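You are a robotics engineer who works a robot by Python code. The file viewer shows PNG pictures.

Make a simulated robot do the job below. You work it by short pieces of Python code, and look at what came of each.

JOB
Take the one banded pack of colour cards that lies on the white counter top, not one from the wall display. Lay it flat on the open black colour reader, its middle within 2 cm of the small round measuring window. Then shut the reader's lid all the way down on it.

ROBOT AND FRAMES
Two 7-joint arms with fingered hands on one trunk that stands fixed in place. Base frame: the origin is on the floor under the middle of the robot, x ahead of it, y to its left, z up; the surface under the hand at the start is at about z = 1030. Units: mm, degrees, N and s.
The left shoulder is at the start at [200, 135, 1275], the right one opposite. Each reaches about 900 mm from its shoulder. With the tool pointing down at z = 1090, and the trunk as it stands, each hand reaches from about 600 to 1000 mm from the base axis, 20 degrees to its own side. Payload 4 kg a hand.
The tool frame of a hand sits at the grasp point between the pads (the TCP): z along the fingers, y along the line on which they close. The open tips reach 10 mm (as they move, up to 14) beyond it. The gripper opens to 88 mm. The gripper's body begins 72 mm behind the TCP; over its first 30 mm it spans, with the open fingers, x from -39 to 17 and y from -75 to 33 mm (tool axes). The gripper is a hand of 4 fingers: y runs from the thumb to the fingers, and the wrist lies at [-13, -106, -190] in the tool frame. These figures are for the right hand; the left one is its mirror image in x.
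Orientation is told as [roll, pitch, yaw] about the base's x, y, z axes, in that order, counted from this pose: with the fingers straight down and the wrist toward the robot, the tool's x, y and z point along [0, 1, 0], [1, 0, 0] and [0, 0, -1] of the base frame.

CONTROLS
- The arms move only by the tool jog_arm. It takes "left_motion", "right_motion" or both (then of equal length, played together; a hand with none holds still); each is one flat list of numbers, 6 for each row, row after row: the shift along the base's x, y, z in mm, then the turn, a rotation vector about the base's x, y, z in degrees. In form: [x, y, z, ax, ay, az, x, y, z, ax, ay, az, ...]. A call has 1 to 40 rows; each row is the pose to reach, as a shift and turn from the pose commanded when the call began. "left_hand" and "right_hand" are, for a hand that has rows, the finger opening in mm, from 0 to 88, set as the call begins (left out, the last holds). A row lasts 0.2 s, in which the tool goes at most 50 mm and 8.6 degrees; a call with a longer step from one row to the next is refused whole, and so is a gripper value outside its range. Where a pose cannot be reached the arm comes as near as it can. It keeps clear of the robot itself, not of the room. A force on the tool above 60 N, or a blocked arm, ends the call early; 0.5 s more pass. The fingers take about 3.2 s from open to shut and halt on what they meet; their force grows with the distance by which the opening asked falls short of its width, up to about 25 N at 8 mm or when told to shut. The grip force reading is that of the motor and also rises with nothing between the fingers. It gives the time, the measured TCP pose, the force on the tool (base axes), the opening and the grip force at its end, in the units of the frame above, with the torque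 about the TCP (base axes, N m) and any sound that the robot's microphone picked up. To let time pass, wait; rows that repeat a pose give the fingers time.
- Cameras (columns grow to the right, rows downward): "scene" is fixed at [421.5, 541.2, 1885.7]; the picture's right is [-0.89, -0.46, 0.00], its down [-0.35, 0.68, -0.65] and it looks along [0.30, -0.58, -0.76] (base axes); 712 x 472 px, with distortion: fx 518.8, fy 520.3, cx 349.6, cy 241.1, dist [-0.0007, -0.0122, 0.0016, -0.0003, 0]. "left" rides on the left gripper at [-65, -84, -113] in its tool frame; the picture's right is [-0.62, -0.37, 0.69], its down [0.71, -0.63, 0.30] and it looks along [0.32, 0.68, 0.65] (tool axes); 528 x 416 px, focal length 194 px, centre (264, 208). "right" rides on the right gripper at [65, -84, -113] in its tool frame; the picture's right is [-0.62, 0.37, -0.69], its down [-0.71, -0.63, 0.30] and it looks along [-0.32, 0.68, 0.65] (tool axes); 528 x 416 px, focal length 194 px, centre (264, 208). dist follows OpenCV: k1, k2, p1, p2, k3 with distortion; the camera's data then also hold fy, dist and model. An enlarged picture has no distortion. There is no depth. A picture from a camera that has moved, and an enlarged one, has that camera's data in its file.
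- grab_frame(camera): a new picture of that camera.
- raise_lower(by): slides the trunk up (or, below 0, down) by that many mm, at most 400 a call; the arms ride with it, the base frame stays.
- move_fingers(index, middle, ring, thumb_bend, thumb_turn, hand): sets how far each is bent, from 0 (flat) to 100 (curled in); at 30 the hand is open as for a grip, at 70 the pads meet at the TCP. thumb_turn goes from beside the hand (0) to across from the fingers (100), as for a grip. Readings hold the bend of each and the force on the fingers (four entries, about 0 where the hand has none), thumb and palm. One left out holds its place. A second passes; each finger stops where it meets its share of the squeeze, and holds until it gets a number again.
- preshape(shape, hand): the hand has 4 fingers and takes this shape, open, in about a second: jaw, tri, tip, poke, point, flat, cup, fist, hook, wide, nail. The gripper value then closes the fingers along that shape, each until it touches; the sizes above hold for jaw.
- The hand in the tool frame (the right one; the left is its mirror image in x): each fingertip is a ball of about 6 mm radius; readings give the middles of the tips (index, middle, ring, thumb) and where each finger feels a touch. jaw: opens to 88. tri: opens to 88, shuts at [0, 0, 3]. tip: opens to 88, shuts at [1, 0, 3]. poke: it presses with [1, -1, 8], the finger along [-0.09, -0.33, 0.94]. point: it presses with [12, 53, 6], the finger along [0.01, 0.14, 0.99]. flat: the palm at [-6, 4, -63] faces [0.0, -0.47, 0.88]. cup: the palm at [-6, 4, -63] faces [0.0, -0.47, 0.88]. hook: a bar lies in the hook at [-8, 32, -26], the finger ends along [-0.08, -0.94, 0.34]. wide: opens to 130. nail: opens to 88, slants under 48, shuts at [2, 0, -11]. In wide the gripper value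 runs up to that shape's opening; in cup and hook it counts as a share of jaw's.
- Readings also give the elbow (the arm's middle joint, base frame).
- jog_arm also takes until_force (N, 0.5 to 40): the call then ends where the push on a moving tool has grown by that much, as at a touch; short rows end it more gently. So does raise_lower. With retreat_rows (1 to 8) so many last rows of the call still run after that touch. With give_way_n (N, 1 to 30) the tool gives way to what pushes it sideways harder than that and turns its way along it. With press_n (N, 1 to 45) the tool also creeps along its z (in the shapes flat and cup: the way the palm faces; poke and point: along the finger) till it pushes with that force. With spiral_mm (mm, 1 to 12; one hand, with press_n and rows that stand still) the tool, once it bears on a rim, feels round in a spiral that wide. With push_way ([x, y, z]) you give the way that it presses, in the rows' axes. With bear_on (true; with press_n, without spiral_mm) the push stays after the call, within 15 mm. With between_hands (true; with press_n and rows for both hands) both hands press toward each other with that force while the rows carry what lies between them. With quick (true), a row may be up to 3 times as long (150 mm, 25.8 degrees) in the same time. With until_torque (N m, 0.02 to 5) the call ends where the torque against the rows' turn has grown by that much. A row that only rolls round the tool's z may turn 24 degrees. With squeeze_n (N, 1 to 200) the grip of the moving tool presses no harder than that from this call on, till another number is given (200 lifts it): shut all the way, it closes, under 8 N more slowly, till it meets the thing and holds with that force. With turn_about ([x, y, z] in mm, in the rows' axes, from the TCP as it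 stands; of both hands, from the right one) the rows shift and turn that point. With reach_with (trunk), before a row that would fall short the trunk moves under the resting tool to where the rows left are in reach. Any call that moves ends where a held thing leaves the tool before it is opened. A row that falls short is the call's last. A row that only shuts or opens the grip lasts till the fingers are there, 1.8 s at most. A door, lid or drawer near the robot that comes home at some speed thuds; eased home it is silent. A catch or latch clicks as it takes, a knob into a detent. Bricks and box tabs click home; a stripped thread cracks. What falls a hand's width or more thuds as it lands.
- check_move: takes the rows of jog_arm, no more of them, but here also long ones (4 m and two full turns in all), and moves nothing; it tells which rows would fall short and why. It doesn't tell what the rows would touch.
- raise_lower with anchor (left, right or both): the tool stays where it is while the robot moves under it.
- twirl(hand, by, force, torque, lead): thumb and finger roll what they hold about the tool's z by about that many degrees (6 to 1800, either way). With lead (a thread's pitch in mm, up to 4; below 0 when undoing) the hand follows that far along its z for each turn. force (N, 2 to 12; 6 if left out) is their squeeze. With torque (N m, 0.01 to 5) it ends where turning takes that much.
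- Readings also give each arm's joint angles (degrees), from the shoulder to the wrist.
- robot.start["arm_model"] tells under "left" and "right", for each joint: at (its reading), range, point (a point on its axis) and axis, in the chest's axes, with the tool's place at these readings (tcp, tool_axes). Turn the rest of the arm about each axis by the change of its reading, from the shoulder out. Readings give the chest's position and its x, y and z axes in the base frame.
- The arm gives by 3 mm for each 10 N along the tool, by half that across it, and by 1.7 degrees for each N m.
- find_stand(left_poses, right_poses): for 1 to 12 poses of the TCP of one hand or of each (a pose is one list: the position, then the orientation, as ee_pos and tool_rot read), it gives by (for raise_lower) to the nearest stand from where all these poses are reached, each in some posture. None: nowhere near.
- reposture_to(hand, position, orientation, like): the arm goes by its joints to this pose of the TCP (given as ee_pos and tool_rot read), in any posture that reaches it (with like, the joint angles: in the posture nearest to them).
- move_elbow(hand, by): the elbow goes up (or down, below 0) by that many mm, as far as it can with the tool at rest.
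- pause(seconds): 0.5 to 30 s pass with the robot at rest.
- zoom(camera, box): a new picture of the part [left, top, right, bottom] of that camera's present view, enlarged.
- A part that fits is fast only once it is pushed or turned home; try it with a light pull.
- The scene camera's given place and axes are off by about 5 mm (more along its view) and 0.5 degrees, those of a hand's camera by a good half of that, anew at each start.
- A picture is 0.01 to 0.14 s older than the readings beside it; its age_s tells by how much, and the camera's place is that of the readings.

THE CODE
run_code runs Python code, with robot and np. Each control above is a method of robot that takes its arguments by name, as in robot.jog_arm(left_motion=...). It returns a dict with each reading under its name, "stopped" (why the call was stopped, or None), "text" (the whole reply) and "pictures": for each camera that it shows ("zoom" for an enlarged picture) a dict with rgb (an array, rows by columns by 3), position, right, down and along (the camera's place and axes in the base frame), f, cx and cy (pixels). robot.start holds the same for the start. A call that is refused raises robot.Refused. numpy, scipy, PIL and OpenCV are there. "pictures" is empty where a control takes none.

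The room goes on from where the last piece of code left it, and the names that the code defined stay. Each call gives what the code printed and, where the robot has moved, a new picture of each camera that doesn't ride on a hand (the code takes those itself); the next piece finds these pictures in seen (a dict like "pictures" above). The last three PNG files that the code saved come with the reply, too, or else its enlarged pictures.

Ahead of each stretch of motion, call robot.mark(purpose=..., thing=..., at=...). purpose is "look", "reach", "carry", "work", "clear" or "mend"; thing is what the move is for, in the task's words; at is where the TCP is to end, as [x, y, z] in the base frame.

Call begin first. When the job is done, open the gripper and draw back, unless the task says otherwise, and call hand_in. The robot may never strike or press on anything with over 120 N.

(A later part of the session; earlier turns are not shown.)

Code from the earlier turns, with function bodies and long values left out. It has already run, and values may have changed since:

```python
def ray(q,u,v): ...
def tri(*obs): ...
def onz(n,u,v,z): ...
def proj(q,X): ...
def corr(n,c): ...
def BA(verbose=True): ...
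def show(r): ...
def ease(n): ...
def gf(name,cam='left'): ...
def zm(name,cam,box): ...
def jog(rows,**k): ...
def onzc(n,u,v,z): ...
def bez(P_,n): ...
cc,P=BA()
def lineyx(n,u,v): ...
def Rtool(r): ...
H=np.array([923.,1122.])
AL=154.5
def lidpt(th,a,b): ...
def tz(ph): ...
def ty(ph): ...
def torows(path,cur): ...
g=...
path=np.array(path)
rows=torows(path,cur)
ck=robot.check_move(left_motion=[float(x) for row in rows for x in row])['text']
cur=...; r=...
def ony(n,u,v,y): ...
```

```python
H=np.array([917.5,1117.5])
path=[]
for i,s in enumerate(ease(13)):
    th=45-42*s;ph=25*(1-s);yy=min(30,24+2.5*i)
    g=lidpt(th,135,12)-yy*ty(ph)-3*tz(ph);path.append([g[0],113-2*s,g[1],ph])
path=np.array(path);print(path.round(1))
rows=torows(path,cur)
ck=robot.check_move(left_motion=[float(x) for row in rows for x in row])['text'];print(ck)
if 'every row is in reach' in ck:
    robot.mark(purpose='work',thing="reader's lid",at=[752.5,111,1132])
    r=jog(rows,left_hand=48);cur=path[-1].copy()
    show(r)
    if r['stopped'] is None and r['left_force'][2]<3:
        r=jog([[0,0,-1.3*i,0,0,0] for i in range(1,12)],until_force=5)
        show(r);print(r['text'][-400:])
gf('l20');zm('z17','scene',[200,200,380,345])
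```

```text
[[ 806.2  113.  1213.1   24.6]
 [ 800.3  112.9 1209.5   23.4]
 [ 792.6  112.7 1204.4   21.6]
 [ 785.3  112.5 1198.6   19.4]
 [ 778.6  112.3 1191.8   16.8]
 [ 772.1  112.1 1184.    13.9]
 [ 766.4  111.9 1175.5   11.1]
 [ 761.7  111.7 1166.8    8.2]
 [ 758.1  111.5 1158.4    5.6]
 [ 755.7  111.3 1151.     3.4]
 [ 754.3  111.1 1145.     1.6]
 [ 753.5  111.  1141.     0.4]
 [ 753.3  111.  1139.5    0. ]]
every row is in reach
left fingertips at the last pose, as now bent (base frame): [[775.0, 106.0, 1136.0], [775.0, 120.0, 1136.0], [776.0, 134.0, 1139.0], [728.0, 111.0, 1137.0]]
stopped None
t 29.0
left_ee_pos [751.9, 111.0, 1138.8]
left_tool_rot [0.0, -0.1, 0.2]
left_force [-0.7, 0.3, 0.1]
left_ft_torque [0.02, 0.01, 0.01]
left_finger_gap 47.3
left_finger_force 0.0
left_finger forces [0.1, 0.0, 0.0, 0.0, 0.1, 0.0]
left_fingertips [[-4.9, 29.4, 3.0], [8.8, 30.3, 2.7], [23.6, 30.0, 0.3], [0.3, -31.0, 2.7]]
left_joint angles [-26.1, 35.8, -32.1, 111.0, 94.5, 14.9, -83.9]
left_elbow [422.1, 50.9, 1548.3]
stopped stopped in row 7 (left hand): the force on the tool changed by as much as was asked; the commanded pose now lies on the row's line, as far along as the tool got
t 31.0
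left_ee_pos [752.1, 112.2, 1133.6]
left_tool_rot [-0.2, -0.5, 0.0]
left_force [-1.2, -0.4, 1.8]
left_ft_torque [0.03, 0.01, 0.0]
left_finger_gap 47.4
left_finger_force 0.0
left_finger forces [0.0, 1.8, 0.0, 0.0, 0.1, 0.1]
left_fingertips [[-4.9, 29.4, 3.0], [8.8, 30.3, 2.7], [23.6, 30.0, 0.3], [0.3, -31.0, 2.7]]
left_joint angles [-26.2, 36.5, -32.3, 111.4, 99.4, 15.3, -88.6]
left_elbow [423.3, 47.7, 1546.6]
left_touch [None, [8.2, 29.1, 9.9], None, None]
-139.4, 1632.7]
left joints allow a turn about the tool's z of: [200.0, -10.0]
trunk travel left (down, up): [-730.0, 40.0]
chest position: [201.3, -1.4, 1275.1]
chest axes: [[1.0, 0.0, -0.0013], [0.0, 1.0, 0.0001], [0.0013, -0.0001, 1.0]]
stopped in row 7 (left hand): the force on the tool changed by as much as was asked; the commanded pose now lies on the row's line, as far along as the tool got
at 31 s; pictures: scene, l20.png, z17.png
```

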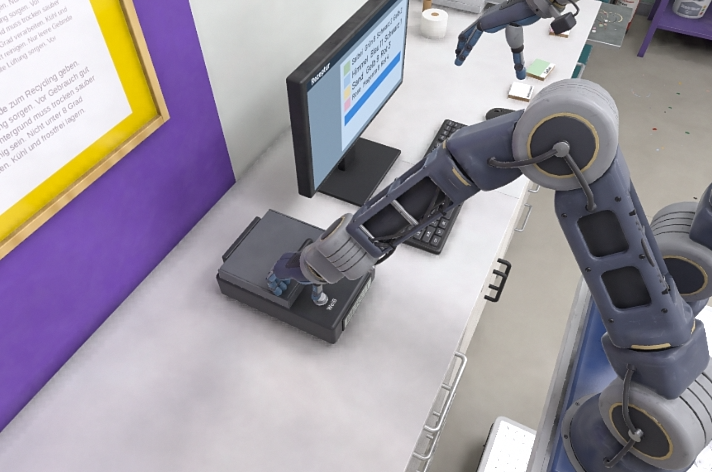

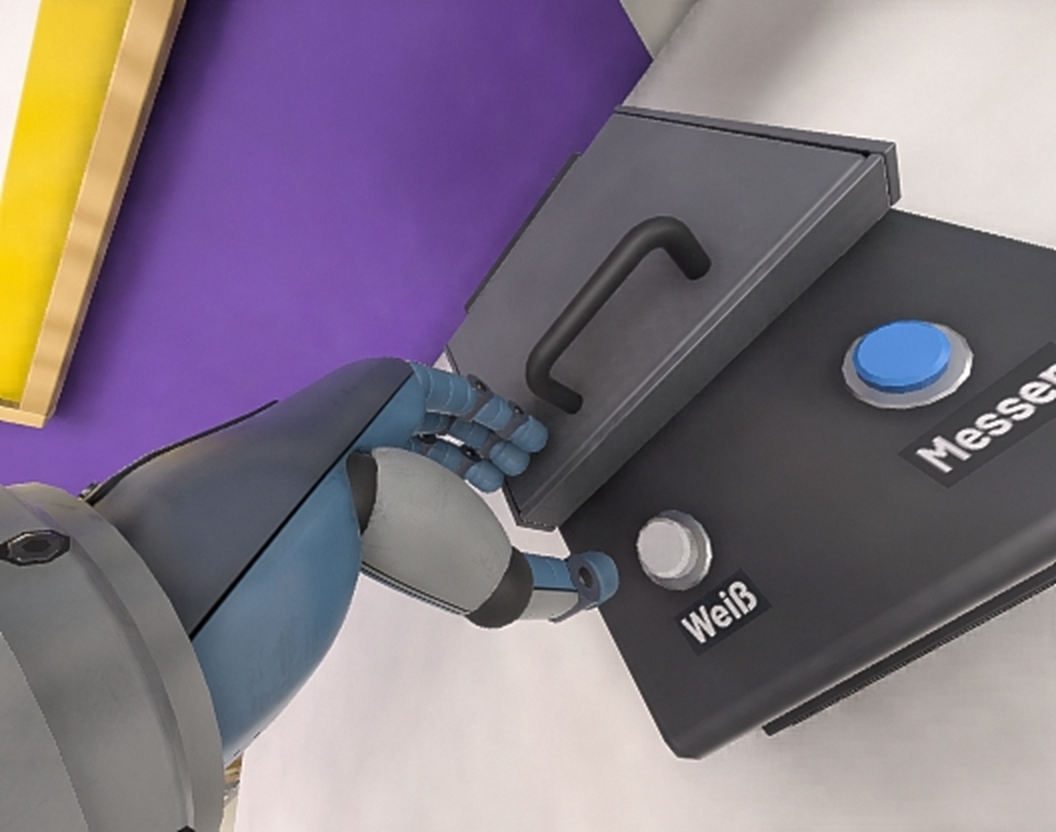

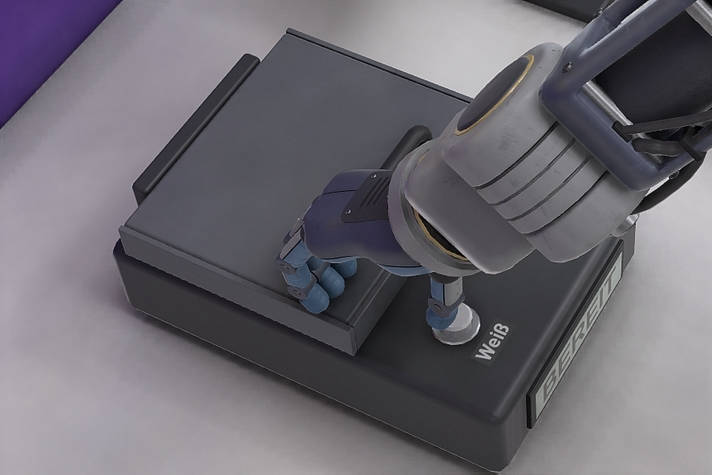

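```python
a=ony('z17',124,252,138.4);b=ony('z17',354,356,138.4);c=ony('z17',119,228,138.4);d=ony('z17',353,329,138.4)
print(a,b,c,d,np.degrees(np.arctan2(b[2]-a[2],a[0]-b[0])),np.degrees(np.arctan2(d[2]-c[2],c[0]-d[0])))
a=ony('l20',309.5,53,-38.6);b=ony('l20',447,71.5,-38.6);print(a,b,ony('l20',451,99,-38.6))
zm('z18','scene',[212,255,312,325]);zm('l21','left',[295,35,470,170])
```

```text
[ 911.9  138.4 1097.4] [ 756.8  138.4 1097. ] [ 909.6  138.4 1121.6] [ 754.4  138.4 1125. ] -0.14776441646962793 1.25499030417336
[ 910.   -38.6 1120.3] [ 757.4  -38.6 1121.4] [ 756.5  -38.6 1098.3]
at 31 s; pictures: z18.png, l21.png
```

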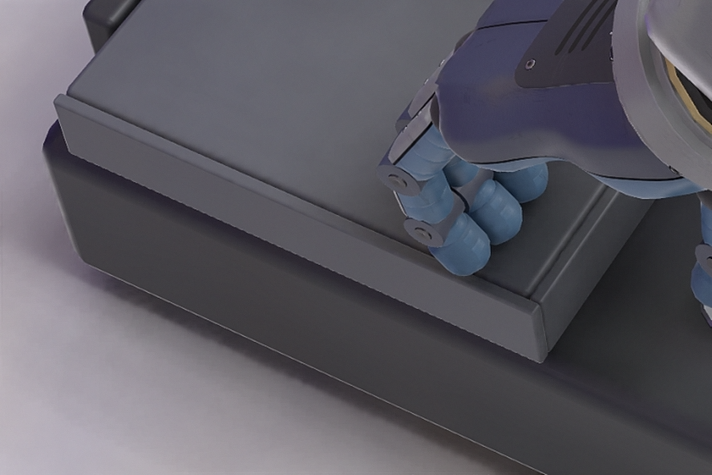

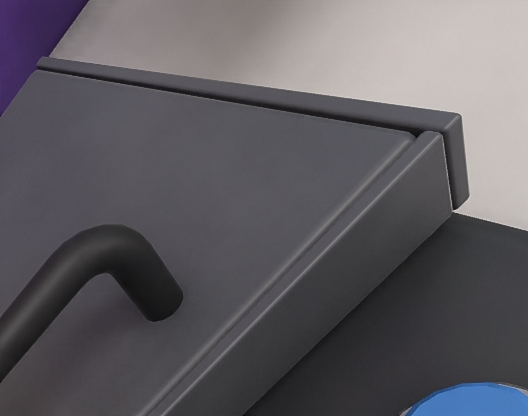

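```python
p0=np.array(r['left_ee_pos'])
path=bez([p0,p0+[0,0,90],[720,140,1270],[650,200,1290]],10)
robot.mark(purpose='clear',thing="reader's lid",at=[650,200,1290])
r=jog([list(p-p0)+[0,0,0] for p in path],left_hand=88)
show(r)
zm('z19','scene',[200,200,385,350]);gf('l22');zm('z20','scene',[212,255,312,325])
```

```text
stopped None
t 33.4
left_ee_pos [651.6, 196.7, 1288.6]
left_tool_rot [0.0, 0.2, 0.1]
left_force [0.1, 0.0, -0.2]
left_ft_torque [0.0, -0.04, 0.01]
left_finger_gap 85.8
left_finger_force 0.0
left_finger forces [0.0, 0.1, 0.0, 0.1, 0.0, 0.0]
left_fingertips [[-4.3, 48.7, 2.6], [9.9, 50.3, 4.0], [22.5, 50.0, 0.0], [0.3, -50.1, 1.0]]
left_joint angles [-45.6, 10.0, -63.6, 119.6, 44.2, 25.7, -50.0]
left_elbow [279.4, 99.5, 1629.1]
at 33 s; pictures: scene, z19.png, l22.png, z20.png
```

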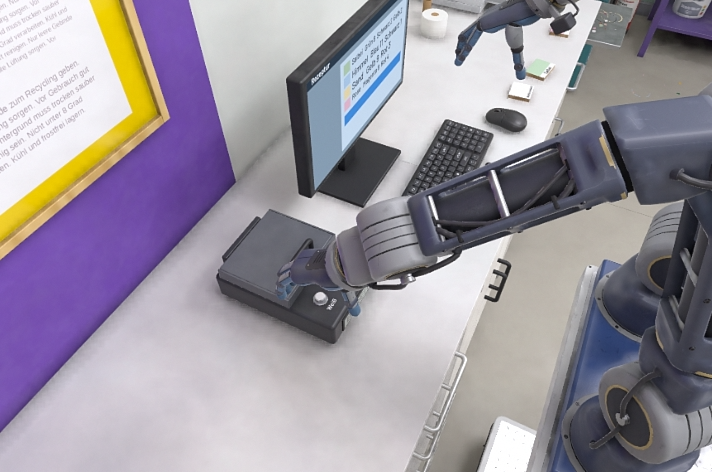

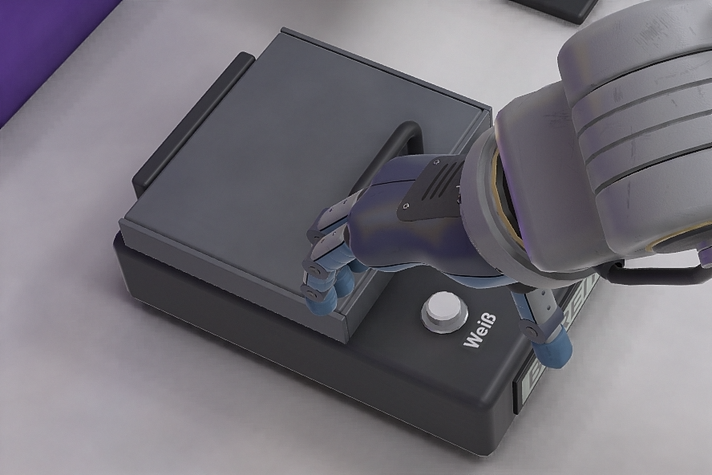

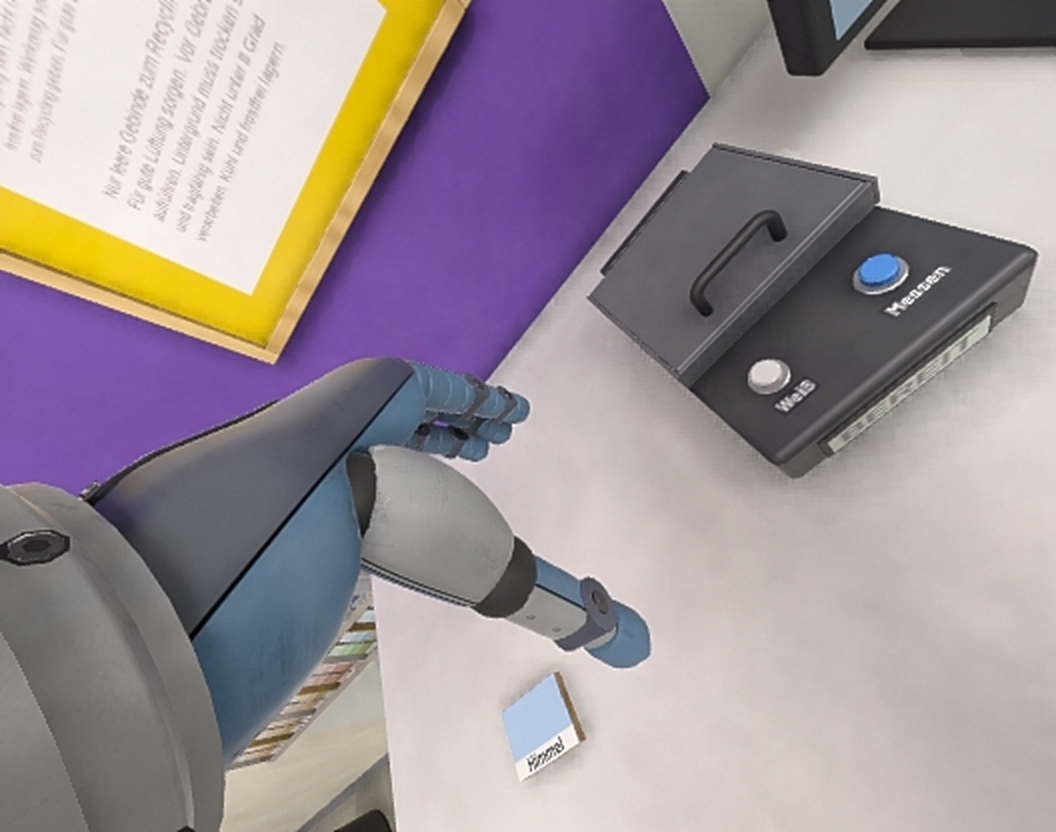

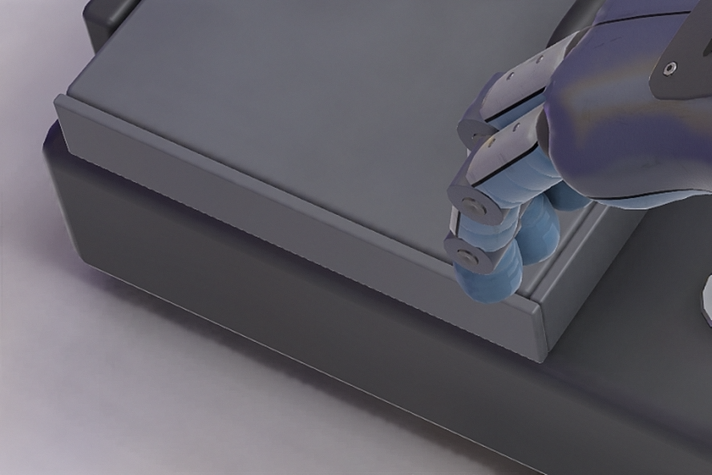

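Request:
hand_in()

```text
Handed in.
```

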